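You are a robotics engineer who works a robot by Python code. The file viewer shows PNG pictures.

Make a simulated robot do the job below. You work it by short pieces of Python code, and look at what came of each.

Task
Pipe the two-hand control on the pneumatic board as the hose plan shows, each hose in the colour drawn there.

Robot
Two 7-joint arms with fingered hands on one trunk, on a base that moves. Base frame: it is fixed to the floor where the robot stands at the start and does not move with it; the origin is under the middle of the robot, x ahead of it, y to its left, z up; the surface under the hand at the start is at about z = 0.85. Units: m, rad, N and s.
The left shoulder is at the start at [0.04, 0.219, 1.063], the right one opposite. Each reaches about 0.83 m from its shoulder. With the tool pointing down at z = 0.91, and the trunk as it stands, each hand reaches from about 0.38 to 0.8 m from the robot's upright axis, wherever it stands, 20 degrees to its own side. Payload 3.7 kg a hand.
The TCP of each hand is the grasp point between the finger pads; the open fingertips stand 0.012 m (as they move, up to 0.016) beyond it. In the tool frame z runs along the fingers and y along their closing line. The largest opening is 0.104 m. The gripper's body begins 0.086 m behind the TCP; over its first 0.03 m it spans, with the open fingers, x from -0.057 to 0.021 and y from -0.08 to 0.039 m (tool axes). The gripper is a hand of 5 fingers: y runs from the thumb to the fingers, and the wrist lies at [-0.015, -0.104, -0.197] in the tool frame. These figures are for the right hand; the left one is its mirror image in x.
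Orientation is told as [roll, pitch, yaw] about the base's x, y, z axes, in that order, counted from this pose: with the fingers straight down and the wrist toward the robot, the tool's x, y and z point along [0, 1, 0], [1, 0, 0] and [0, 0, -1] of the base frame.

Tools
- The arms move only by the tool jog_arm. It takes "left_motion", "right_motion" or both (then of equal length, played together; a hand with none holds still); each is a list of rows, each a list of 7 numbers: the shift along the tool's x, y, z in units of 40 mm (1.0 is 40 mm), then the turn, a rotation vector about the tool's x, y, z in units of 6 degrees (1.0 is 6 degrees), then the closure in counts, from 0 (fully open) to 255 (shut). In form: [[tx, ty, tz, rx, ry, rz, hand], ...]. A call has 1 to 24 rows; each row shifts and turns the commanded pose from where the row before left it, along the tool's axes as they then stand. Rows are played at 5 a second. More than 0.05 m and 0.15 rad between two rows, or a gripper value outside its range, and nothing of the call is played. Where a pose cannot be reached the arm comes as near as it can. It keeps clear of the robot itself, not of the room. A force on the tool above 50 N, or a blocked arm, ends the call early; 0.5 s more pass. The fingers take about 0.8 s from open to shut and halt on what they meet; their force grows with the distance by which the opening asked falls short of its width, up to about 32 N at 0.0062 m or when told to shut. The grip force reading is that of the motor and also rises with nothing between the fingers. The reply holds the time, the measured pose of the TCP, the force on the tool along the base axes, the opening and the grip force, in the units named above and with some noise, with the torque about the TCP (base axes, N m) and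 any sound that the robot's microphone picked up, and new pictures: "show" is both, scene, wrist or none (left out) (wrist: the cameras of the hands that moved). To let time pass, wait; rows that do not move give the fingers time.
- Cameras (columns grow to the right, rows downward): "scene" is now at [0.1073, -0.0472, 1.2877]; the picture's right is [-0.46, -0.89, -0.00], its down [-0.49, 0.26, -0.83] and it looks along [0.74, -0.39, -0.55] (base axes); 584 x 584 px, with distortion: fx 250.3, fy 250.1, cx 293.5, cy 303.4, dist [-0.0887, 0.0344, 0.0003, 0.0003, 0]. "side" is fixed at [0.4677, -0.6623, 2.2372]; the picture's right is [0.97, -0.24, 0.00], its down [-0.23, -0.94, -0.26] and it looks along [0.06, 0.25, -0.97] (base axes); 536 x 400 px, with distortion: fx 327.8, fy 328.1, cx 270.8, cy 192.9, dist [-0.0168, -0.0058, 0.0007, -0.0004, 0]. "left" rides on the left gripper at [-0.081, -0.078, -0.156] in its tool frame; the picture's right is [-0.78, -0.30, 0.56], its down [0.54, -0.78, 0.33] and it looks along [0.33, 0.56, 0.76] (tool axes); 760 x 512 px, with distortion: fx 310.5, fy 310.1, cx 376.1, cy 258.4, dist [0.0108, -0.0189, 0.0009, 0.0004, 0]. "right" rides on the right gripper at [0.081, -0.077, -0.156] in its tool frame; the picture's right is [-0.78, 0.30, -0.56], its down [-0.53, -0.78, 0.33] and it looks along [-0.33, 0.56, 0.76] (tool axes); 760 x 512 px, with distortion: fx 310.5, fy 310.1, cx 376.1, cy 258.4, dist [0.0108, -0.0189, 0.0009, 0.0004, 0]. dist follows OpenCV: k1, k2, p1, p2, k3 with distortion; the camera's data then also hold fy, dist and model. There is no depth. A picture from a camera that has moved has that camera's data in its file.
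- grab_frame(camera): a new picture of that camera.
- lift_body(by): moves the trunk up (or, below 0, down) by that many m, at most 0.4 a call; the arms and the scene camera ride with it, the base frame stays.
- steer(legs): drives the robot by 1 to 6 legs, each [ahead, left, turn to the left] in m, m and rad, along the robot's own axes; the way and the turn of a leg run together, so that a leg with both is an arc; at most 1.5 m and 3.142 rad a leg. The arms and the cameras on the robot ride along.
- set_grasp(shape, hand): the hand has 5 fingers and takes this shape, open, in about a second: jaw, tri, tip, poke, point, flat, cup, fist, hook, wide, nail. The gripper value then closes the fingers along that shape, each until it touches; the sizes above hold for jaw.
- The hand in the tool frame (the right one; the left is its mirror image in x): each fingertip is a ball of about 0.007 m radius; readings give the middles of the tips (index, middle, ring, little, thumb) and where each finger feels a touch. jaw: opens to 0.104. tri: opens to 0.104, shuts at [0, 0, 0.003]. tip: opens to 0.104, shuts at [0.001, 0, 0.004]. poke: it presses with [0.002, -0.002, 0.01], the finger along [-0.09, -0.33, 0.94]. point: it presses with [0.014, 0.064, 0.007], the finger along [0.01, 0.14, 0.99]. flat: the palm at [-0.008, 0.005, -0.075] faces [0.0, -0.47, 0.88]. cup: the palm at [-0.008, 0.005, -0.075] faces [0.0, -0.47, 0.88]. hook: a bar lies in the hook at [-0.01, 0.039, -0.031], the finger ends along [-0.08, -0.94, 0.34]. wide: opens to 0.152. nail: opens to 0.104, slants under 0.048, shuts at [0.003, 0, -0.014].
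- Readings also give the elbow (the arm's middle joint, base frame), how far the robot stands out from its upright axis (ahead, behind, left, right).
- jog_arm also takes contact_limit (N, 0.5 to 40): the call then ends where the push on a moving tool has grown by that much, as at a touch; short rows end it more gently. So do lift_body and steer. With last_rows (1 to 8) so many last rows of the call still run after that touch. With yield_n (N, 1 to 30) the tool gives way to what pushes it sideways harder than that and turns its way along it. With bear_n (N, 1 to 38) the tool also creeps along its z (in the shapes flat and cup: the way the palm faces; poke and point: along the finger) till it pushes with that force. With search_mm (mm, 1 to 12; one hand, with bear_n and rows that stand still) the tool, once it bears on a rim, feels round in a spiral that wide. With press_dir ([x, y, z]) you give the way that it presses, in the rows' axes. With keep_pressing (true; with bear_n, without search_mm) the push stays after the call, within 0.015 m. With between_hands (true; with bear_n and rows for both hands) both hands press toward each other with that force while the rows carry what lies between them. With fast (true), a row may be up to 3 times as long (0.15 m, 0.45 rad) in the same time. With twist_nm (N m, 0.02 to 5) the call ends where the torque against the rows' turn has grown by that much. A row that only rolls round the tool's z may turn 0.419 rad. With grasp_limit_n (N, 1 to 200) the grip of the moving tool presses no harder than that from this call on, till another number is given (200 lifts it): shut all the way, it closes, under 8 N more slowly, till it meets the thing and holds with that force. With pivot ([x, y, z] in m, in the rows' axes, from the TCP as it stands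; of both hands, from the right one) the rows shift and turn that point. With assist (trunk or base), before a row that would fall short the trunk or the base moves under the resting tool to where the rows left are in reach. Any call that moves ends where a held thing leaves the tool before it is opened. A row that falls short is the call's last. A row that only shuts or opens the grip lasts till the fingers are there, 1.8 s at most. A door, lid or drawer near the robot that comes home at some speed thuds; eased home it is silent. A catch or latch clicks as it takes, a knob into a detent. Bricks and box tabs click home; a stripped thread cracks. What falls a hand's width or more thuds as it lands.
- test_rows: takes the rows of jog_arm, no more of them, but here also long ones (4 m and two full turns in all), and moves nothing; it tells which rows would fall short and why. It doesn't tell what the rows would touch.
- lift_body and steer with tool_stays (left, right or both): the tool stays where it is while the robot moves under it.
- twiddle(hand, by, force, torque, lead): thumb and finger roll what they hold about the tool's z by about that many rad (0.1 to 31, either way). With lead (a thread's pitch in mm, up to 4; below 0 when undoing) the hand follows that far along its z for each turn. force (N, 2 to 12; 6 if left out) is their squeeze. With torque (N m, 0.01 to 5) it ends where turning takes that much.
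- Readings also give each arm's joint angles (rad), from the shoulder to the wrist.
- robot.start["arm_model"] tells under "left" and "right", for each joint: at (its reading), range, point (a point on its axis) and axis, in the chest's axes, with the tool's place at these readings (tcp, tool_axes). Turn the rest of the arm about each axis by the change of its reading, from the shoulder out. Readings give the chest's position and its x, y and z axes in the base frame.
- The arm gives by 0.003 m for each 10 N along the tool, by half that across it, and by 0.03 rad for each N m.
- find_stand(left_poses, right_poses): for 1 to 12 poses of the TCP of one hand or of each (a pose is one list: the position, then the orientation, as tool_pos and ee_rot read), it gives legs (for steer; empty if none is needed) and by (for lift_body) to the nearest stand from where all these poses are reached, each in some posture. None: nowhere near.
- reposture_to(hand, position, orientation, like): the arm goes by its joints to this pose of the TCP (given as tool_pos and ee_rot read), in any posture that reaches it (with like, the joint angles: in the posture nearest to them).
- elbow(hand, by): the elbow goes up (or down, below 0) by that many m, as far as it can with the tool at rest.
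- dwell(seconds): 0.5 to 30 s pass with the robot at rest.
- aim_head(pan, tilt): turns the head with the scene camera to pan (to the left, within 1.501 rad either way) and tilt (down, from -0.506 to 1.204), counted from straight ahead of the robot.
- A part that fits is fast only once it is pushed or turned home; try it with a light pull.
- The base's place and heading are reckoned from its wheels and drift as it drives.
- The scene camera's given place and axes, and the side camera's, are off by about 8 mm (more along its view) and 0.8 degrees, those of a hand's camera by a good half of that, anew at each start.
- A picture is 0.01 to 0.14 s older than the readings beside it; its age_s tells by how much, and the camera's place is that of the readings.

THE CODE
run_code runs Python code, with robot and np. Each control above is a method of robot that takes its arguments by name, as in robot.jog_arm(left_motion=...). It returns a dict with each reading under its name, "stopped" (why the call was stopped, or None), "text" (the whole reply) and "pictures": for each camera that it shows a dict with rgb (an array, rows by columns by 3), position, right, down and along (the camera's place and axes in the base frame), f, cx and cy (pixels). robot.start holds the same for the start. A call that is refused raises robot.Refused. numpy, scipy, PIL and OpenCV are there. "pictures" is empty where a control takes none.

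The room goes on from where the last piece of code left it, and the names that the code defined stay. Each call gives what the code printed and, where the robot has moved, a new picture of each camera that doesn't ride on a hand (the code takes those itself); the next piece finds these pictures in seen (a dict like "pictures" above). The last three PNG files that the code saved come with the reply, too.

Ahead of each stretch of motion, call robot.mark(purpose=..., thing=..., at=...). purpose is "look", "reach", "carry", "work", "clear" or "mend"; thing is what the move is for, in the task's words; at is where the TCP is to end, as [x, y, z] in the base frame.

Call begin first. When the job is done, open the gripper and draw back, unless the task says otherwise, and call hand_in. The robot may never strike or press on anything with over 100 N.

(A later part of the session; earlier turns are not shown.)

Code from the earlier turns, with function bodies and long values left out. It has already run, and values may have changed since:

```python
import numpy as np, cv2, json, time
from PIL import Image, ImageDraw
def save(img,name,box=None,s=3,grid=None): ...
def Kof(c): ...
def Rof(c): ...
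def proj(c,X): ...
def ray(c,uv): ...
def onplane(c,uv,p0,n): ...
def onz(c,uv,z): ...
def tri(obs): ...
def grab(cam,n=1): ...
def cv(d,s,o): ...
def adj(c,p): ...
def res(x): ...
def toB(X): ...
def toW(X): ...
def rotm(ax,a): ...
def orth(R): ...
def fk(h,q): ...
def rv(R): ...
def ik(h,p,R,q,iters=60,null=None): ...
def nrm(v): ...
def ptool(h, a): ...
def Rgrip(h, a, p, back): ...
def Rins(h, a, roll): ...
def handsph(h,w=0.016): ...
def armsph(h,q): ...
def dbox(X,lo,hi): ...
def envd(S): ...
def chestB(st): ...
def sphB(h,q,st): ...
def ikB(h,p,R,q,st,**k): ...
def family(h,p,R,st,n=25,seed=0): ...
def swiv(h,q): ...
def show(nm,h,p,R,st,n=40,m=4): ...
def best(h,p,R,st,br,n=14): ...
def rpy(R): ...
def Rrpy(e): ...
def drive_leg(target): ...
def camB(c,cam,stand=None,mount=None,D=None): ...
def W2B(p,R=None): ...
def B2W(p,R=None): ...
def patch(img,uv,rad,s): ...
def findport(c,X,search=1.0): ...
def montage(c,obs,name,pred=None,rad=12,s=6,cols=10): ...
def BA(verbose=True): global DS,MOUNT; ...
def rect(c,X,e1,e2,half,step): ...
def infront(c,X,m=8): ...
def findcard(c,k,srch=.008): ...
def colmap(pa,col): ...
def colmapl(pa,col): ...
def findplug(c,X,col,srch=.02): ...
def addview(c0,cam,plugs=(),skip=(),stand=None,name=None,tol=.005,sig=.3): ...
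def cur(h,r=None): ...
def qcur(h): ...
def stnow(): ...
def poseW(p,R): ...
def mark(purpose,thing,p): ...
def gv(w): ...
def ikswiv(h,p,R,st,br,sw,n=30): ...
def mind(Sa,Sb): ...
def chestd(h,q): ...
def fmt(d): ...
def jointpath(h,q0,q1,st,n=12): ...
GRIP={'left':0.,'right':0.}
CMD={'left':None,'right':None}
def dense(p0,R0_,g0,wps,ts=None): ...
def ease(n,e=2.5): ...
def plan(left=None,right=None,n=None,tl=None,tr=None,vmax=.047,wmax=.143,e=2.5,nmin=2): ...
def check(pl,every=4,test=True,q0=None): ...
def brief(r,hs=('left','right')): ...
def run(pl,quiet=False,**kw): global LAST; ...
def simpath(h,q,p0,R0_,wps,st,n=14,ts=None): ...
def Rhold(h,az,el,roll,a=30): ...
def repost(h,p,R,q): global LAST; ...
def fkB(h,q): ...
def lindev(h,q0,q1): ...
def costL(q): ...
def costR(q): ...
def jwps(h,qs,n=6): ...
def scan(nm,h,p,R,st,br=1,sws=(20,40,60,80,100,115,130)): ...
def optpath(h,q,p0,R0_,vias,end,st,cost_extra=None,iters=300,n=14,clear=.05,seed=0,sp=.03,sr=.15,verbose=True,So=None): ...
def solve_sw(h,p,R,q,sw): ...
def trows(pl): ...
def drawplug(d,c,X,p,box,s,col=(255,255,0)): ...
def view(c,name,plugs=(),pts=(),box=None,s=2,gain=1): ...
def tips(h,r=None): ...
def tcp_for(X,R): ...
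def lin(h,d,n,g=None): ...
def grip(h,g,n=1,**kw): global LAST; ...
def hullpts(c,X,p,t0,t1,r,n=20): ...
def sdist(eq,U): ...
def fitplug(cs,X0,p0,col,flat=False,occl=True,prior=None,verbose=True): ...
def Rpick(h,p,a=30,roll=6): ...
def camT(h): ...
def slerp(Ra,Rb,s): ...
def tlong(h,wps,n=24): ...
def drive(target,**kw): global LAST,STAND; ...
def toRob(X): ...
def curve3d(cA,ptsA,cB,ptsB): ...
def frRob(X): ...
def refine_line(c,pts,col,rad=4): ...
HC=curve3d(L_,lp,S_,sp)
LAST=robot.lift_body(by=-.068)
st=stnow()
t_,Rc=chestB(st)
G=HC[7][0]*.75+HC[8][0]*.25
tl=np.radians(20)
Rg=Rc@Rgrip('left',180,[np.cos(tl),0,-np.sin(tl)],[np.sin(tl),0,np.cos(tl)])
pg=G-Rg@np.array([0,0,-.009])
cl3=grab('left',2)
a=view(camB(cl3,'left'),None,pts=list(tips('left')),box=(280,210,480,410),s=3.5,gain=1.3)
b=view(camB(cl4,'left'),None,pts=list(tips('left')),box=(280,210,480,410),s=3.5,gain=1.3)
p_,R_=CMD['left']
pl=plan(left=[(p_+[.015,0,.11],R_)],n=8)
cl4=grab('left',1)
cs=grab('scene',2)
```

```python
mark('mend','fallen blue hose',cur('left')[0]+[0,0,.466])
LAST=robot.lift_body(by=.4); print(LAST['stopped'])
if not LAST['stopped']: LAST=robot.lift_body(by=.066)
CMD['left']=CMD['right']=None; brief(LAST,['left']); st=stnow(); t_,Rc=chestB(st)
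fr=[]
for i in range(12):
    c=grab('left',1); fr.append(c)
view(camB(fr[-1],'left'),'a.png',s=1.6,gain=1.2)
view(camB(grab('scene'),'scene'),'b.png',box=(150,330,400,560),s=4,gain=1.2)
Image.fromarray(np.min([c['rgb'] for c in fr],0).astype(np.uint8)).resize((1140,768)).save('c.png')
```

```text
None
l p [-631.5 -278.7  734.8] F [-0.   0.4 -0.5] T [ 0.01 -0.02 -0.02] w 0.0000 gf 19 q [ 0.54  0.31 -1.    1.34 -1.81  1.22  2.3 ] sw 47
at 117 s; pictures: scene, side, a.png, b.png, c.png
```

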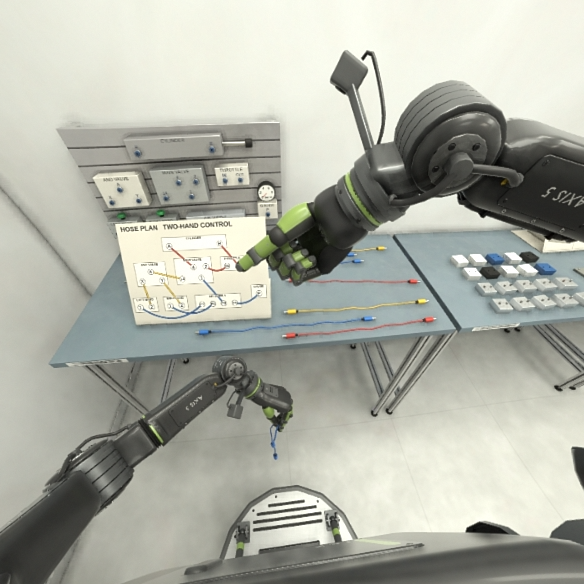

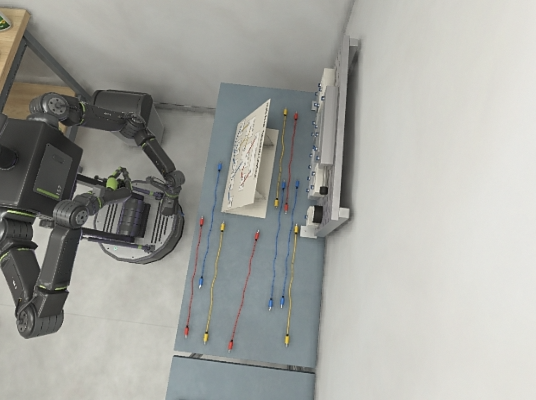

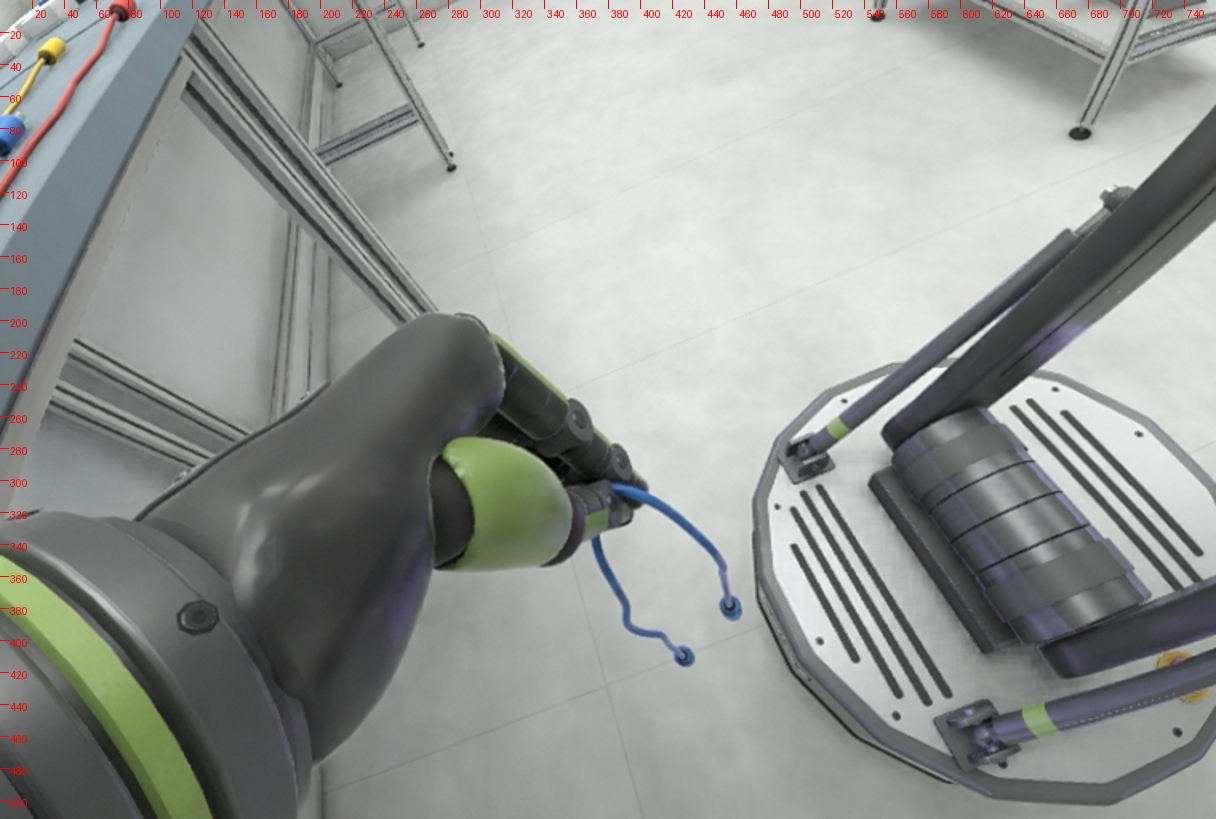

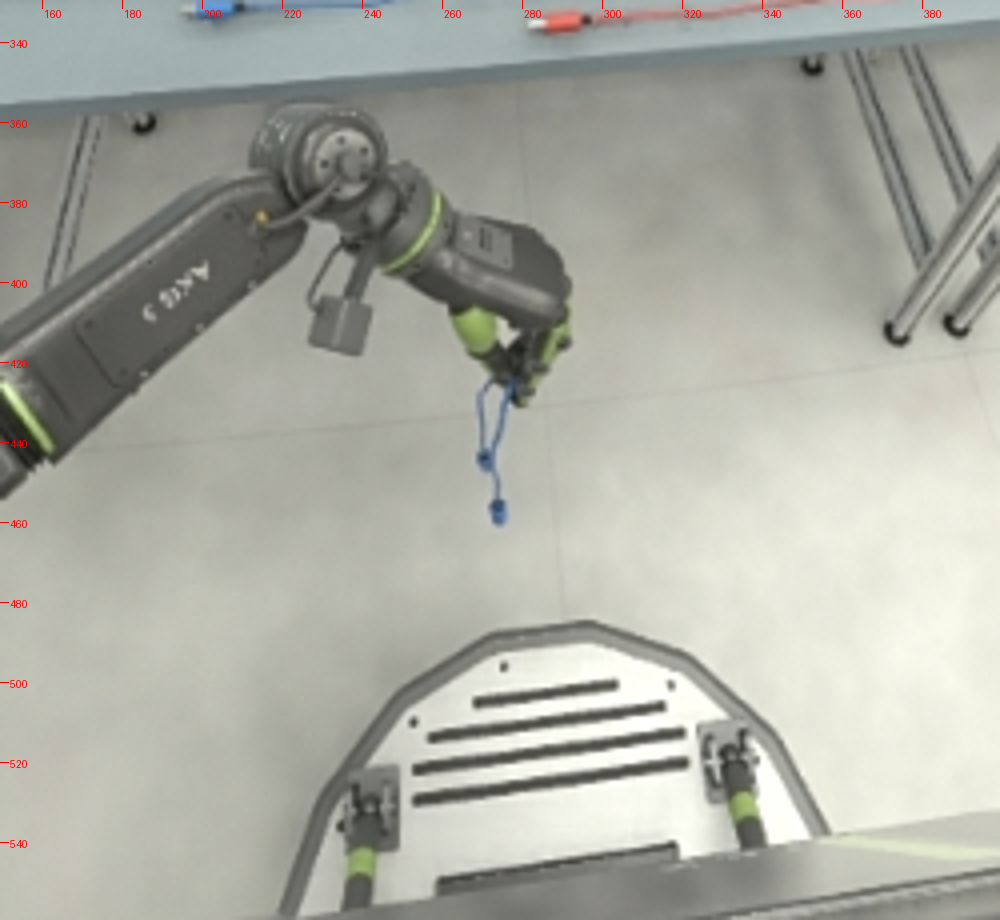

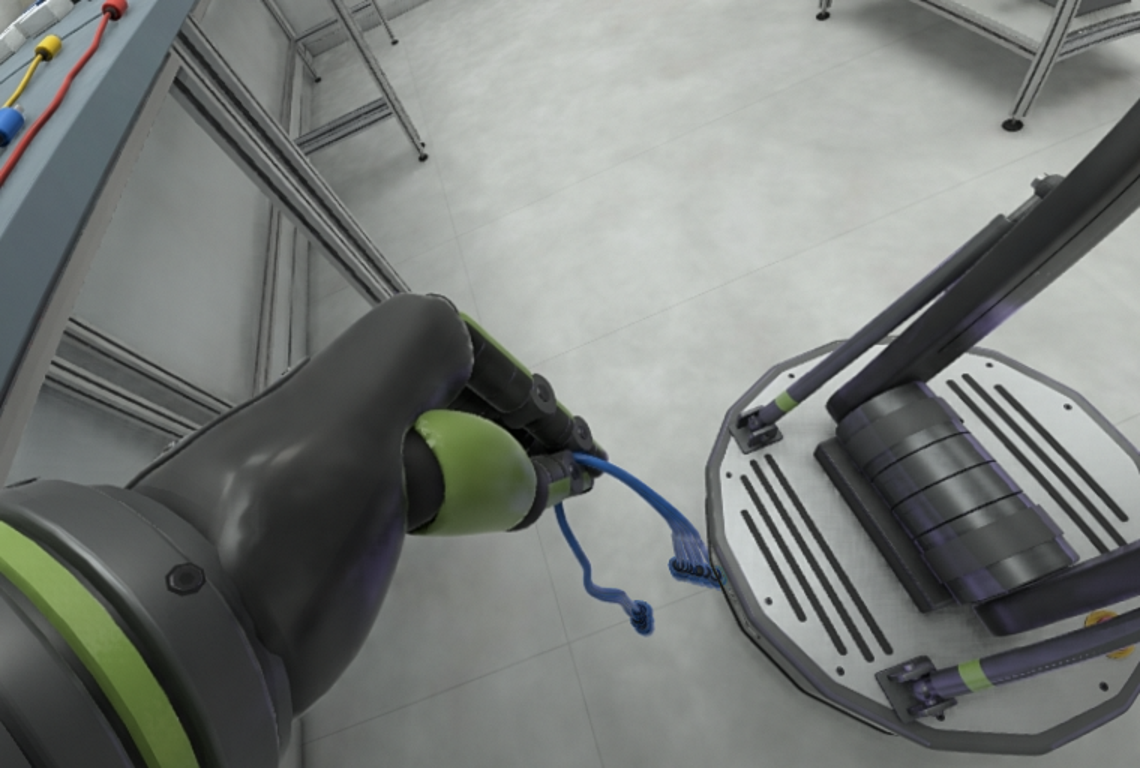

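```python
def swingpic(cam,n=12): 
    fr=[grab(cam,1) for i in range(n)]; c=dict(fr[-1]); c['rgb']=np.min([f['rgb'] for f in fr],0); return c
out=[]
for k in range(3):
    LAST=robot.dwell(seconds=4); c=swingpic('left',8); print(LAST['t'],LAST['left_fingertips'][4]); out.append(np.array(view(camB(c,'left'),None,box=(360,290,500,440),s=3.3)))
Image.fromarray(np.hstack(out)).save('a.png')
```

```text
122.4 [0.0021, -0.002, 0.0032]
126.4 [0.0021, -0.002, 0.0032]
130.4 [0.0021, -0.002, 0.0032]
at 130 s; pictures: scene, side, a.png
```

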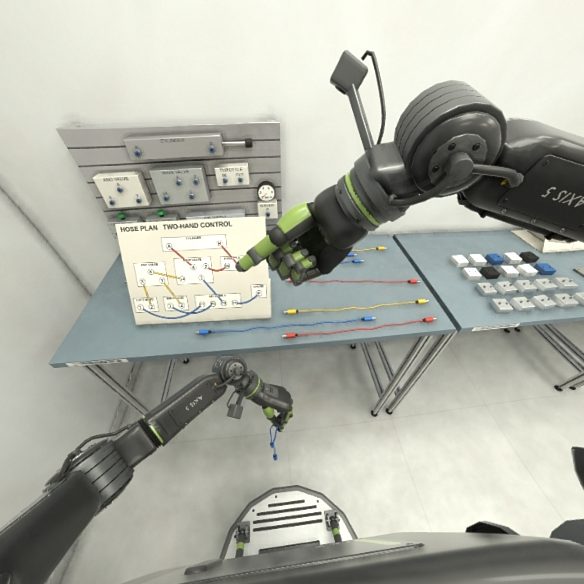

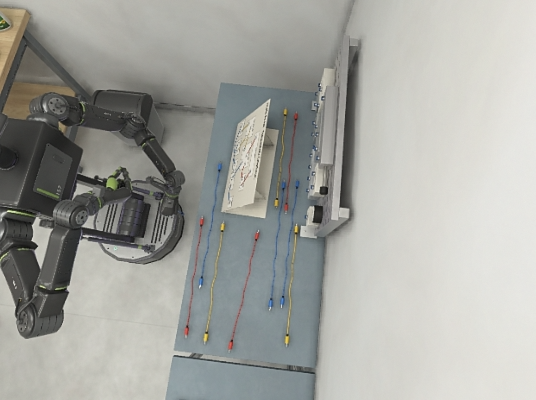

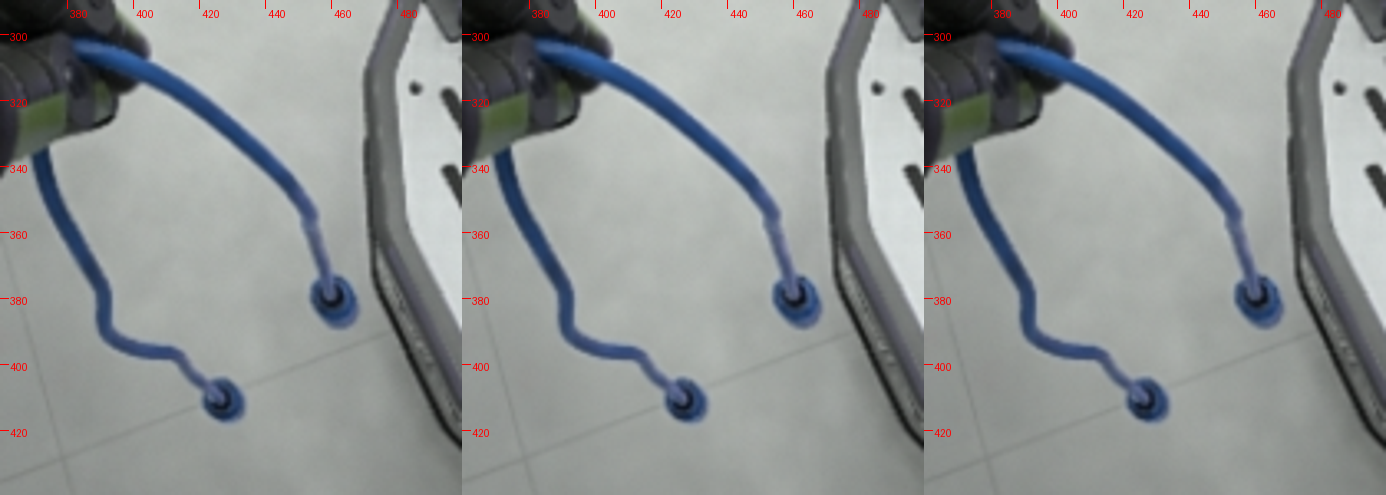

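```python
st=stnow(); t_,Rc=chestB(st)
L_=camB(grab('left',3),'left'); S_=camB(grab('scene',4),'scene')
pl_,Rl_=cur('left'); pr_,Rr_=cur('right')
for nm,a,b in (('near',(457,380),(274,457.5)),('far',(427,410.5),(271,444))):
    X=tri([(L_,a),(S_,b)]); print(nm,X-pl_,proj(L_,X),proj(S_,X))
RLh=Rc@Rgrip('left',180,[1,0,0],[0,np.sin(.85),np.cos(.85)])
bR=nrm([-1,-1,0]); Rdr=Rgrip('right',30,[0,0,-1],bR)
wl=[(frRob([.35,.03,.95]),slerp(Rl_,RLh,.4)),(frRob([.39,.03,1.15]),slerp(Rl_,RLh,.85)),(frRob([.46,.02,1.2]),RLh)]
wr=[(frRob([.38,-.12,1.22]),slerp(Rr_,Rc@Rdr,.35),gv(.02)),(frRob([.38,-.13,1.08]),slerp(Rr_,Rc@Rdr,.75),gv(.04)),(frRob(np.array([.43,.02,.99])+bR*.1),Rc@Rdr,gv(.05))]
pl=plan(left=wl,right=wr,n=22); Q=check(pl,3)
```

```text
near [-0.033  0.024 -0.194] [[460.072 381.754]] [[274.782 456.6  ]]
far [ 0.014  0.035 -0.224] [[427.26  410.642]] [[271.062 443.92 ]]
rows 22
   3 l [-0.63 -0.27  0.78] [ 0.53  0.4  -0.94  1.52 -1.76  1.24  2.36] sw 48
   3 r [-0.6  -0.31  1.26] [ 1.88  0.96 -1.34  2.12 -1.1   1.12 -0.77] sw 83
   6 l [-0.63 -0.25  0.86] [ 0.54  0.52 -0.84  1.74 -1.65  1.27  2.42] sw 49
   6 r [-0.59 -0.38  1.24] [ 1.83  1.15 -1.37  2.08 -0.92  1.2  -0.66] sw 81
   9 l [-0.62 -0.25  0.94] [ 0.56  0.58 -0.72  1.88 -1.53  1.27  2.46] sw 49
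   9 r [-0.59 -0.4   1.21] [ 1.78  1.24 -1.43  2.09 -0.82  1.17 -0.41] sw 82
   12 l [-0.61 -0.25  1.01] [ 0.6   0.61 -0.6   1.97 -1.41  1.25  2.51] sw 47
   12 r [-0.59 -0.4   1.16] [ 1.69  1.29 -1.53  2.13 -0.78  1.05 -0.17] sw 87
   15 l [-0.6  -0.25  1.09] [ 0.67  0.6  -0.48  2.   -1.31  1.23  2.55] sw 43
   15 r [-0.59 -0.41  1.1 ] [ 1.58  1.32 -1.63  2.15 -0.74  0.9   0.03] sw 92
   18 l [-0.57 -0.25  1.16] [ 0.76  0.55 -0.41  1.94 -1.24  1.2   2.55] sw 38
   18 r [-0.59 -0.39  1.04] [ 1.48  1.28 -1.74  2.17 -0.69  0.68  0.26] sw 97
   21 l [-0.51 -0.25  1.2 ] [ 0.89  0.44 -0.4   1.71 -1.21  1.22  2.44] sw 33
   21 r [-0.61 -0.33  0.99] [ 1.41  1.11 -1.87  2.22 -0.73  0.33  0.58] sw 100
   22 l [-0.51 -0.26  1.2 ] [ 0.9   0.43 -0.4   1.68 -1.21  1.22  2.43] sw 33
   22 r [-0.61 -0.33  0.99] [ 1.41  1.09 -1.89  2.22 -0.73  0.3   0.6 ] sw 100
left card 0.163 gus 0.199 board 0.440 table 0.062 wall 0.444 other 0.121 chest 0.092 -err -0.000 lim 0.442
right card 0.282 gus 0.305 board 0.544 table 0.191 wall 0.608 other 0.121 chest 0.161 -err -0.000 lim 0.291
['every row is in reach']
at 130 s; pictures: scene, side
```

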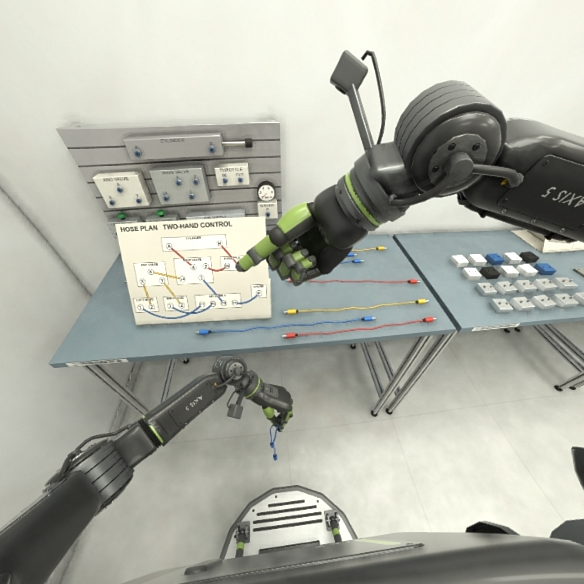

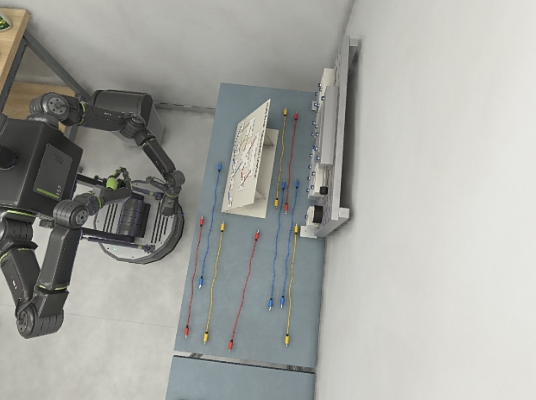

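```python
mark('mend','fallen blue hose',[-.26,-.5,1.2])
LAST=robot.set_grasp(shape='tri',hand='right'); GRIP['right']=0; print(LAST['right_fingertips'])
bR=nrm([-1,-1.3,0]); Rdr=Rgrip('right',30,[0,0,-1],bR)
wr=[(frRob([.38,-.12,1.22]),slerp(Rr_,Rc@Rdr,.35),gv(.08)),(frRob([.38,-.13,1.08]),slerp(Rr_,Rc@Rdr,.75),gv(.06)),(frRob(np.array([.43,.04,1.0])+bR*.1),Rc@Rdr,gv(.05))]
pl=plan(left=wl,right=wr,n=24); print(trows(pl))
if run(pl):
    drive((-.72,-.52,0.0)); LAST=robot.dwell(seconds=5); brief(LAST)
    cs=grab('scene',4); cr=grab('right',4); cl=grab('left',4)
    view(camB(cs,'scene'),'a.png',s=2); view(camB(cr,'right'),'b.png',s=1.6,pts=tips('right')); view(camB(cl,'left'),'c.png',s=1.6)
```

```text
[[0.0082, 0.0539, 0.0041], [-0.0082, 0.0541, 0.004], [-0.0244, -0.008, -0.0587], [-0.0358, -0.0079, -0.0644], [0.0002, -0.0551, 0.0037]]
every row is in reach
  ! left joints allow a turn about the tool's z of: [5.585, -0.349]
  ! right joints allow a turn about the tool's z of: [2.443, -2.269]
l p [-507.6 -254.6 1202.6] F [-0.2  0.3  0.7] T [ 0.01 -0.01  0.  ] w 0.0000 gf 20 q [ 0.91  0.45 -0.41  1.7  -1.19  1.21  2.43] sw 34 dev [-0.9  1.1  2.6] 0.4deg
r p [-596.8 -315.6 1002.4] F [ 0.  -0.3 -0.4] T [-0.01 -0.04  0.02] w 0.0513 gf 0 q [ 1.44  1.02 -1.83  2.12 -0.63  0.47  0.54] sw 99 dev [ 0.5 -0.2  2.4] 0.1deg
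stand [-0.717 -0.519  0.002  1.228] None
l p [-259.5 -494.5 1201.1] F [-0.2 -1.1 -0.1] T [ 0.   -0.03  0.01] w 0.0000 gf 20 q [ 0.91  0.45 -0.41  1.7  -1.19  1.21  2.43] sw 34
r p [-349.1 -555.5 1002.9] F [0.7 0.3 0.2] T [ 0.01 -0.03  0.01] w 0.0513 gf 0 q [ 1.44  1.02 -1.83  2.13 -0.63  0.47  0.54] sw 99
at 153 s; pictures: scene, side, a.png, b.png, c.png
```

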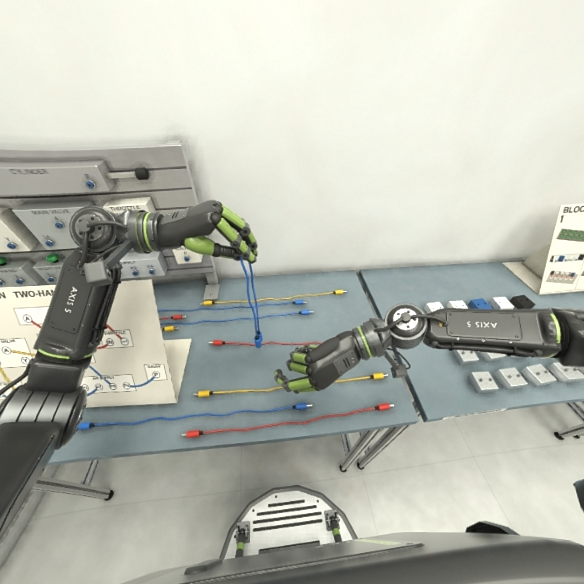

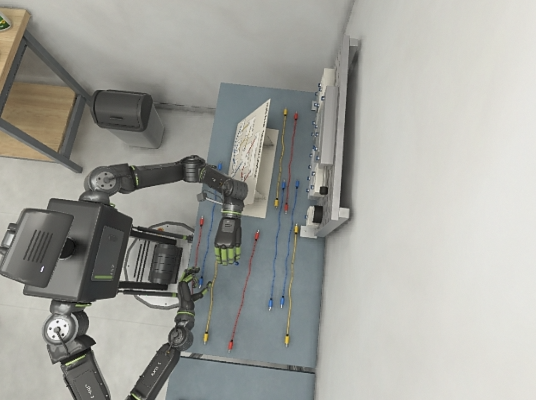

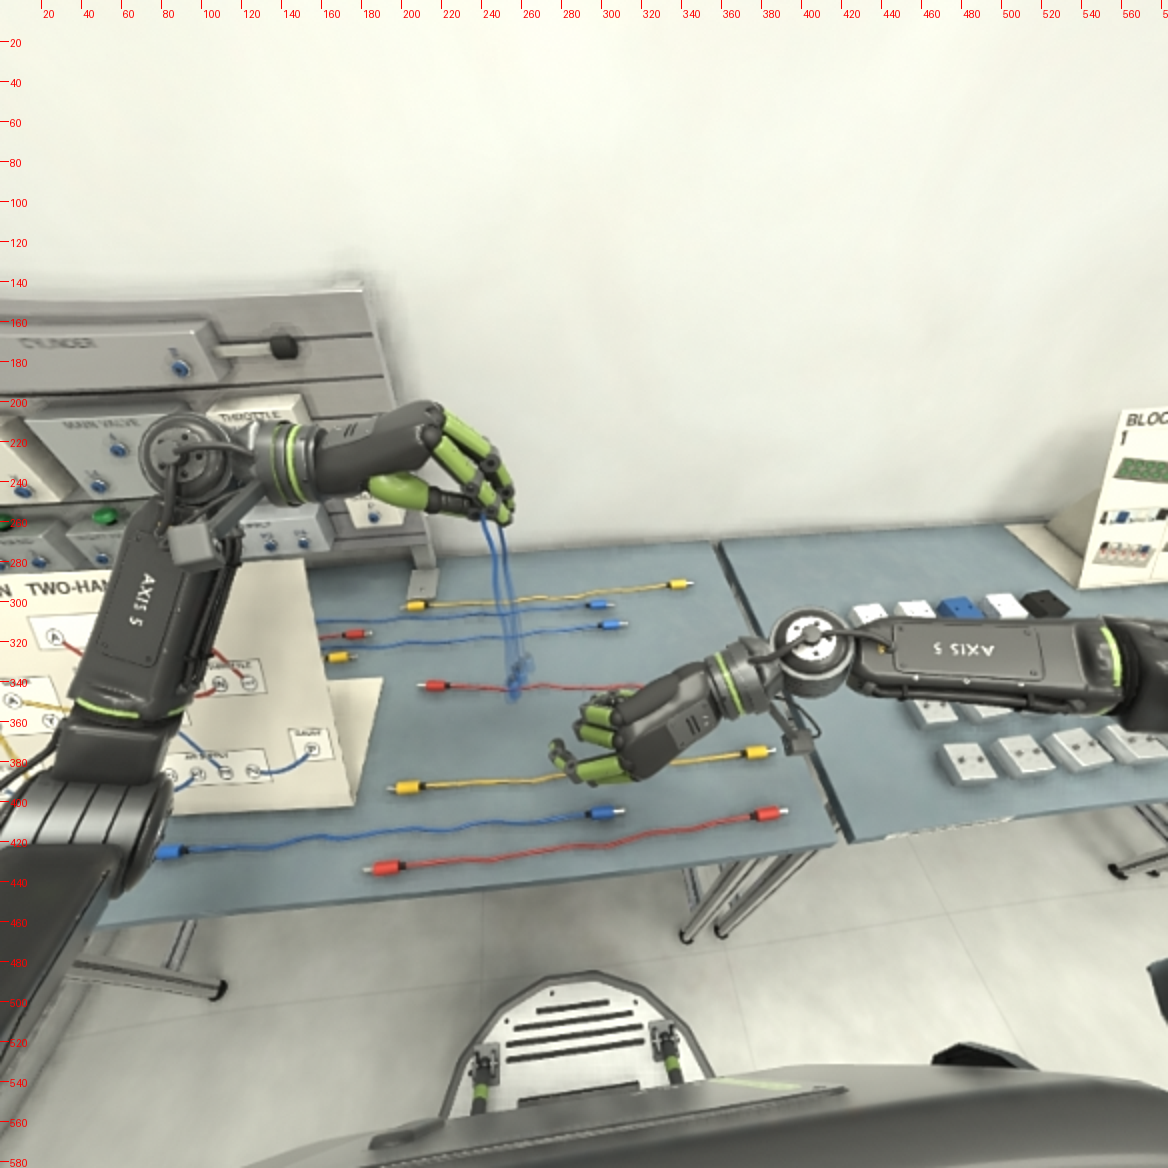

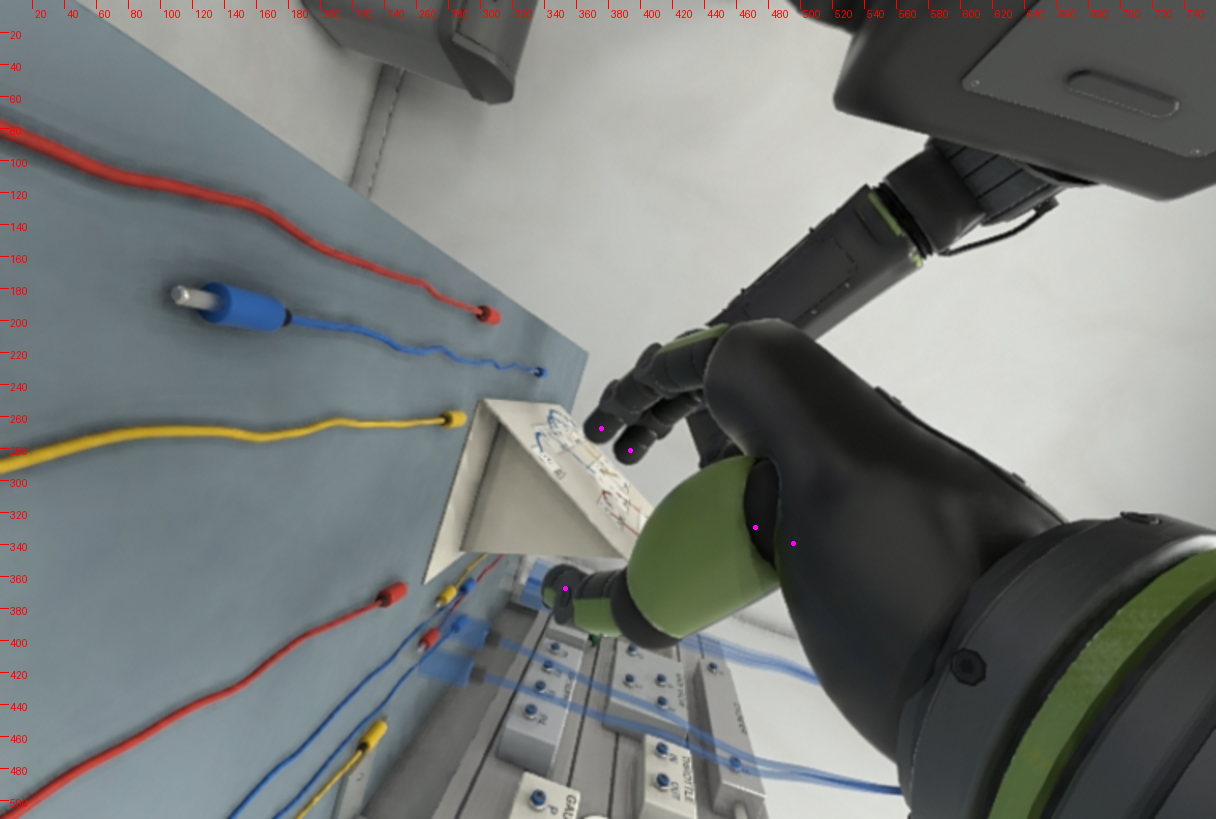

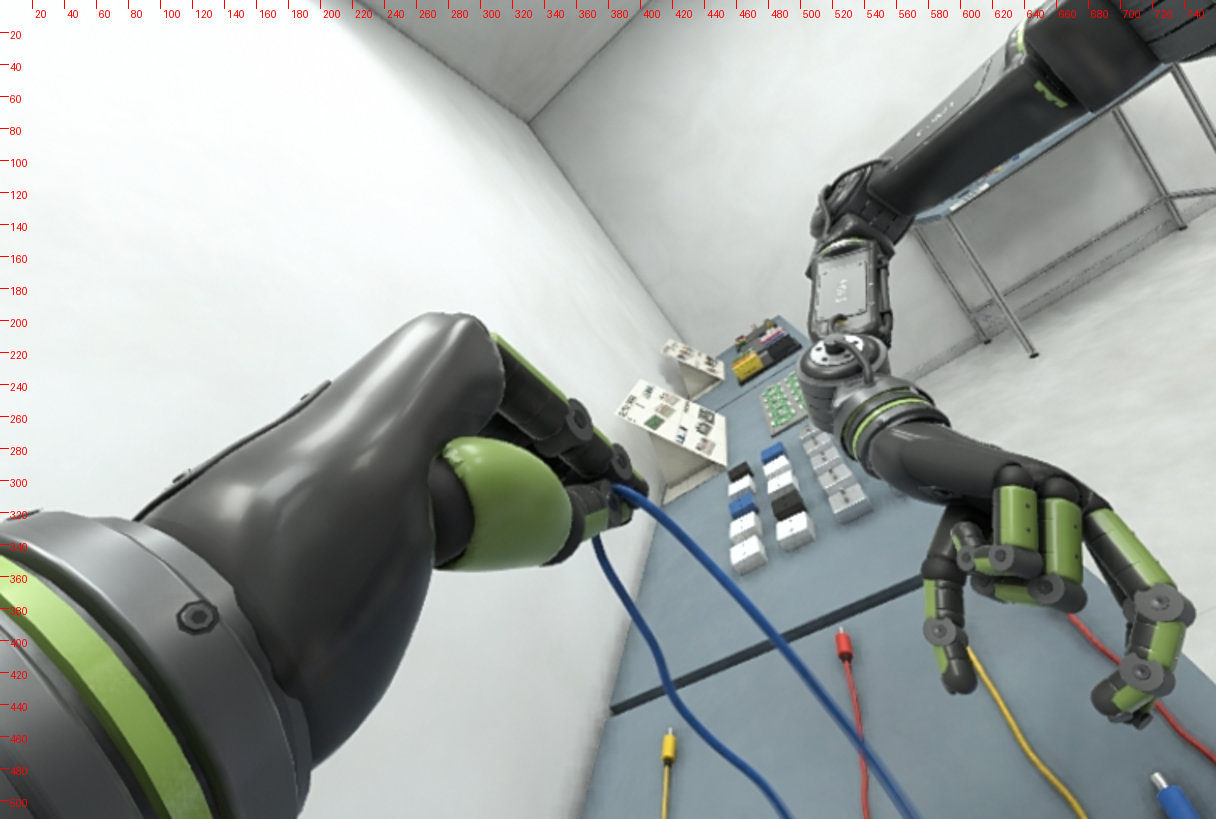

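```python
LAST=robot.dwell(seconds=15)
t0=LAST['t']
cs=grab('scene',6); cr=grab('right',6); cl=grab('left',4); cd=grab('side',4)
v=addview(cs,'scene',['b2a','b2b','r1a','y1a','y1b','r1b','r2a','b3b','b4b','y3a','y3b'],tol=.012); print(list(v['obs']))
v=addview(cr,'right',[],tol=.012,name='d.png'); print(list(v['obs'])); e=BA(); print((e*1000).round(1))
view(camB(cs,'scene'),'a.png',box=(220,240,340,410),s=6); view(camB(cr,'right'),'b.png',box=(220,240,480,480),s=4,pts=tips('right')); view(camB(cl,'left'),'c.png',box=(560,260,760,480),s=5,pts=tips('right'),gain=1.3)
```

```text
['CB', 'M4', 'M14', 'AY', 'L2', 'R1', 'P3', 'P4', 'GP', 'cA', 'cIN', 'cOUT', 'cP4', 'cP', 'b2a', 'b2b', 'r1a', 'y1a', 'y1b', 'r1b', 'r2a', 'b3b', 'b4b', 'y3a', 'y3b']
['M4', 'M2', 'M1', 'M14', 'TO', 'P1', 'P4', 'GP']
left [ 0.5  0.8  2.8 -5.7 -4.5  2.8]
right [-0.2 -0.5  0.   0.4  7.1 -1. ]
scene [  0.3  -7.4   1.1  -3.2  -2.2 -10.6]
side [ 4.7 -4.9 -1.1 -5.6 12.   9.5]
stands [[0.0, 0.0, 0.0], [-0.4, -0.6, 0.7], [-1.0, -0.2, -1.2], [-1.8, 0.9, -0.5]]
rms [('side', 0.21), ('left', 0.06), ('right', 0.16), ('scene', 0.08), ('left', 0.09), ('right', 0.11), ('scene', 0.1), ('right', 0.13), ('right', 0.11), ('right', 0.05), ('scene', 0.08), ('scene', 0.12), ('right', 0.14)]
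[[ 0.  -0.  -0.  -0.   0.1  0.1]
 [ 0.2 -0.1 -0.   0.3  0.3  0.1]
 [-0.1  0.1  0.9  0.5  0.   0.2]
 [-0.2  0.3 -0.  -0.7 -0.3 -0.3]
 [-0.1  0.1  0.1 -0.4 -0.4 -0. ]
 [-0.   0.1 -0.1 -0.8  0.3 -0.7]
 [ 0.  -0.1  0.2  0.3 -0.3  0.4]
 [ 0.2 -0.1 -0.3 -0.4  0.3 -0.2]
 [ 0.  -0.1 -0.1  0.6 -0.   1.7]
 [-0.1  0.  -0.1 -0.1 -0.3 -0.3]
 [ 0.  -0.  -0.   0.   0.2 -0.2]
 [ 0.2 -0.2 -0.1  0.3  0.3  0. ]
 [ 0.  -0.1  0.2  0.1 -0.1 -0. ]]
at 171 s; pictures: scene, side, a.png, b.png, c.png
```

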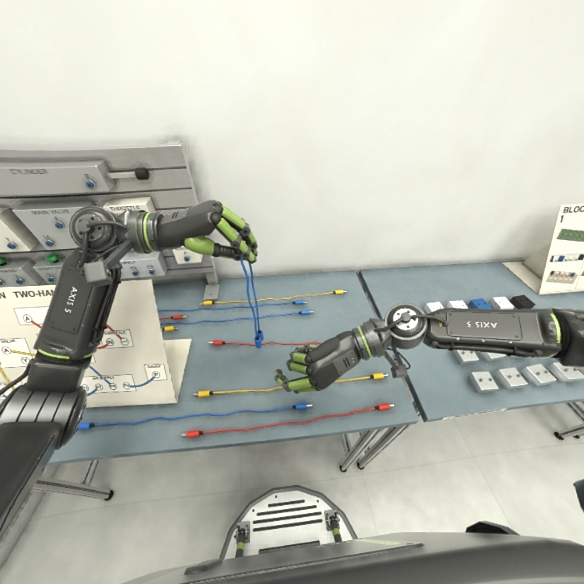

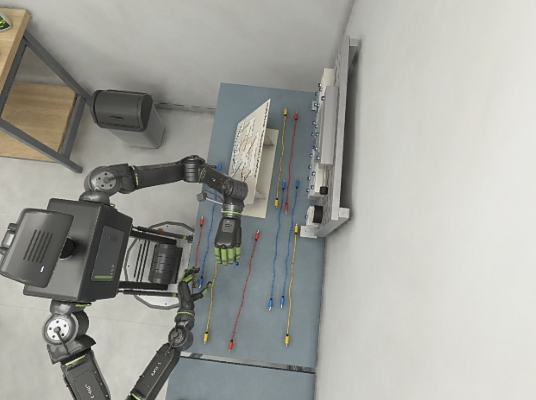

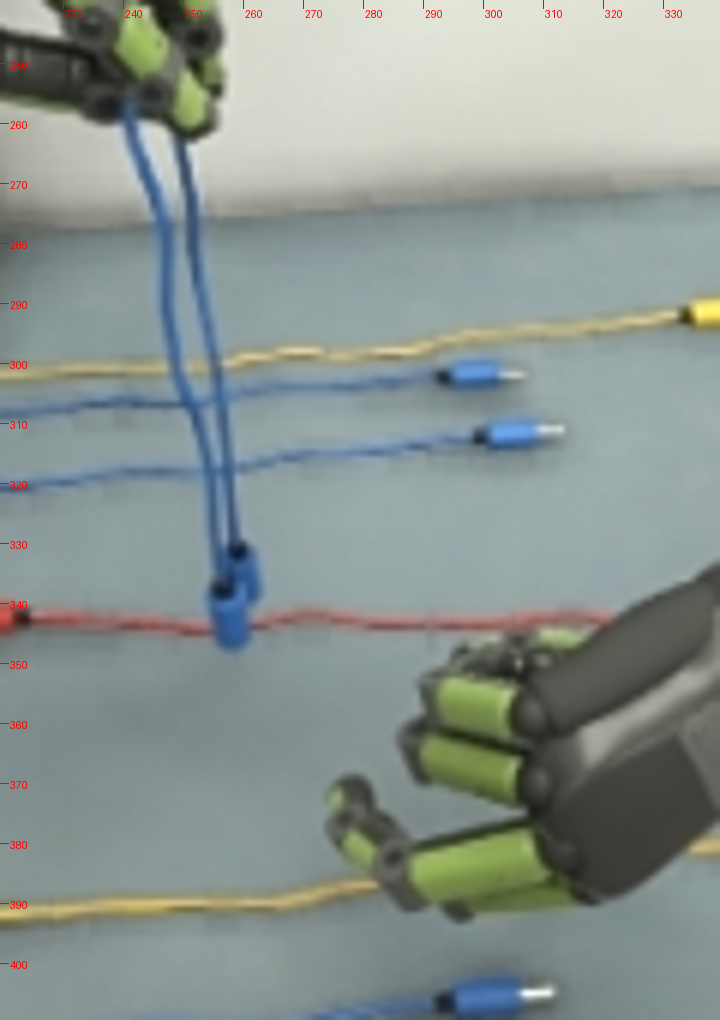

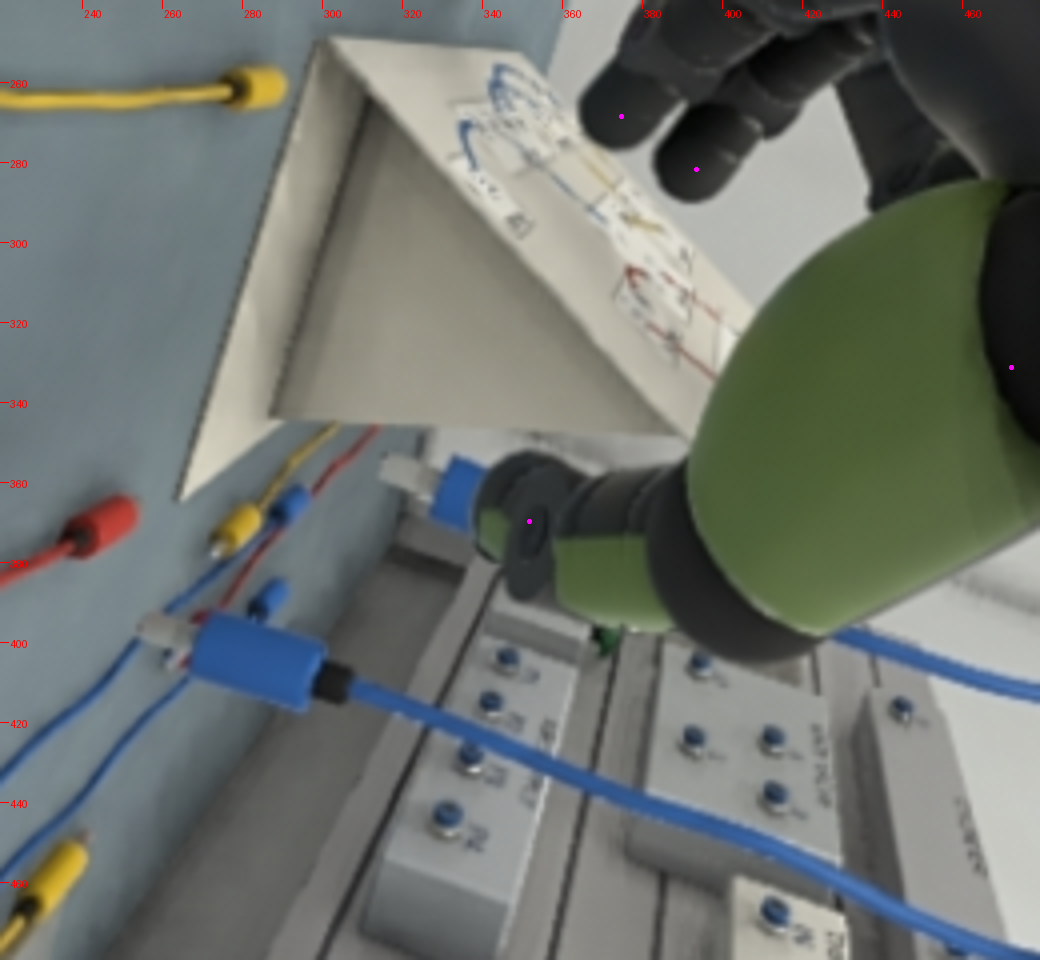

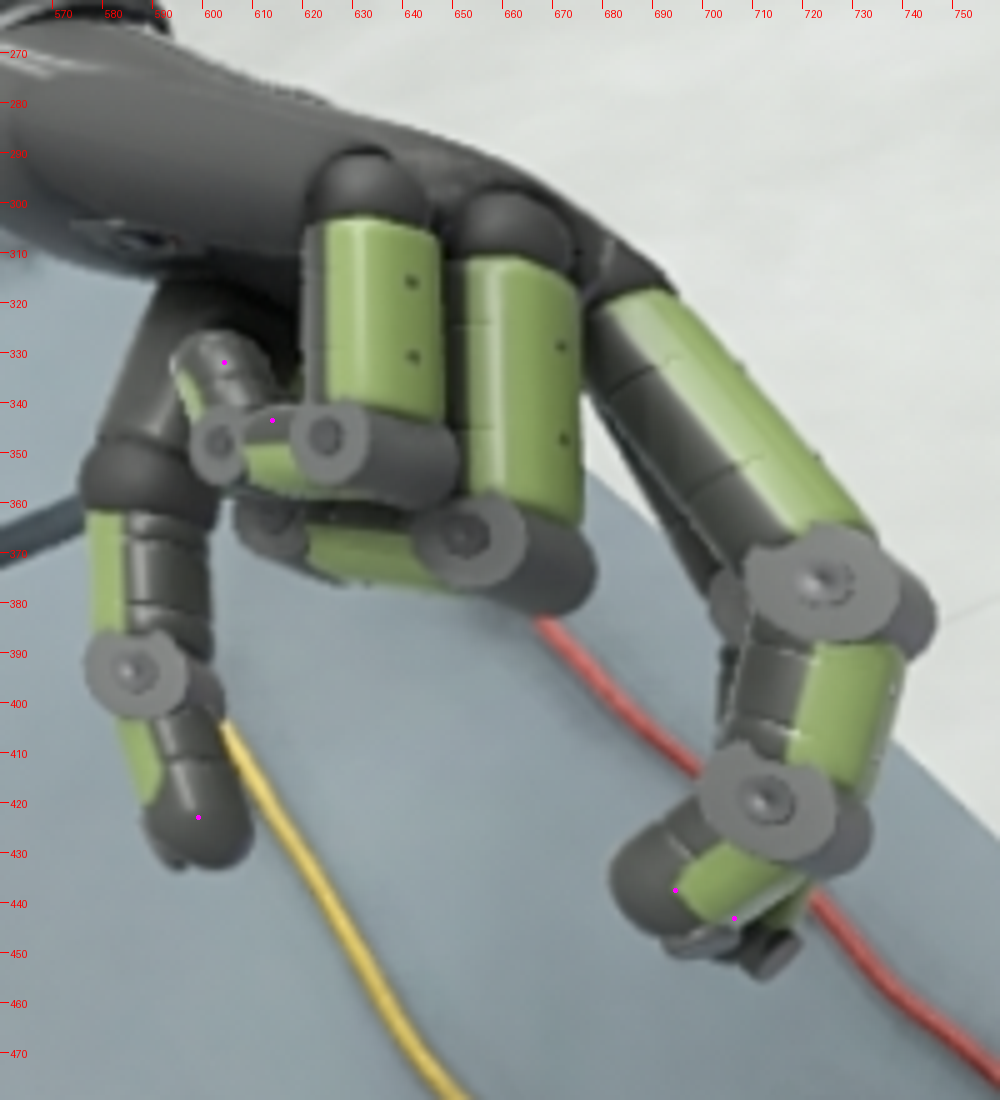

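```python
NOM={'right':(np.array([.081,-.0776,-.1556]),orth(np.array([[-0.7754,0.2979,-0.5568],[-0.5356,-0.7773,0.3298],[-0.3346,0.554,0.7623]]).T)),
     'left':(np.array([-.081,-.0776,-.1556]),orth(np.array([[-0.7754,-0.2979,0.5568],[0.5356,-0.7773,0.3298],[0.3346,0.554,0.7623]]).T))}
def toolcam(h,c):   # tool pose (board frame) from the camera's given pose
    R=Rof(c)@NOM[h][1].T; return W2B(np.array(c['position'])-R@NOM[h][0],R)
for h,c in (('right',cr),('left',cl)):
    p,R=toolcam(h,c); p2,R2=cur(h); print(h,(R.T@(p2-p)*1000).round(1),(rv(R.T@R2)*1000).round(1))
S_=camB(cs,'scene'); R_c=camB(cr,'right')
Xn=tri([(S_,(257.8,342.5)),(R_c,(343,365))]); Xf=tri([(S_,(259.8,335.5)),(R_c,(283.5,404.5))]); print(Xn,Xf,proj(R_c,Xn),proj(S_,Xn),proj(R_c,Xf),proj(S_,Xf))
GC=np.array([0,0,-.003])   # plug centre in the tool frame for a deep grip
CMD['right']=None
pl=plan(right=[(Xn-Rdr@GC+bR*.04-Rdr[:,1]*.008,Rdr,gv(.045))],n=5); Q=check(pl,5)
mark('mend','plug of the blue hose',Xn); run(pl)
cs=grab('scene',4); cr2=grab('right',4); S_=camB(cs,'scene'); R_c2=camB(cr2,'right')
view(S_,'a.png',[(Xn,[0,0,-1])],box=(220,290,340,410),s=7); view(R_c2,'b.png',[(Xn,[0,0,-1])],box=(260,240,460,440),s=5,pts=tips('right'))
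```

```text
right [-0.2 -0.3  0.2] [3.8 0.3 0. ]
left [ 0.6  0.4 -0.4] [-0.1  3.5  1.7]
[-0.285 -0.488  0.989] [-0.237 -0.49   0.95 ] [[343.212 365.996]] [[257.713 342.869]] [[283.556 404.871]] [[259.765 335.619]]
rows 5
   5 r [-0.3  -0.52  0.99] [ 1.39  0.85 -1.78  1.93 -0.59  0.49  0.51] sw 97
right card 0.225 gus 0.274 board 0.348 table 0.126 wall 0.384 other 0.139 chest 0.183 -err -0.000 lim 0.401
['every row is in reach']
  ! right joints allow a turn about the tool's z of: [2.443, -2.967]
r p [-303.2 -523.2  987.7] F [-0.4  0.3 -0.2] T [-0.02  0.   -0.02] w 0.0453 gf 0 q [ 1.39  0.85 -1.78  1.93 -0.6   0.49  0.52] sw 97 dev [-1.4 -0.5  0.3] 0.1deg
at 172 s; pictures: scene, side, a.png, b.png
```

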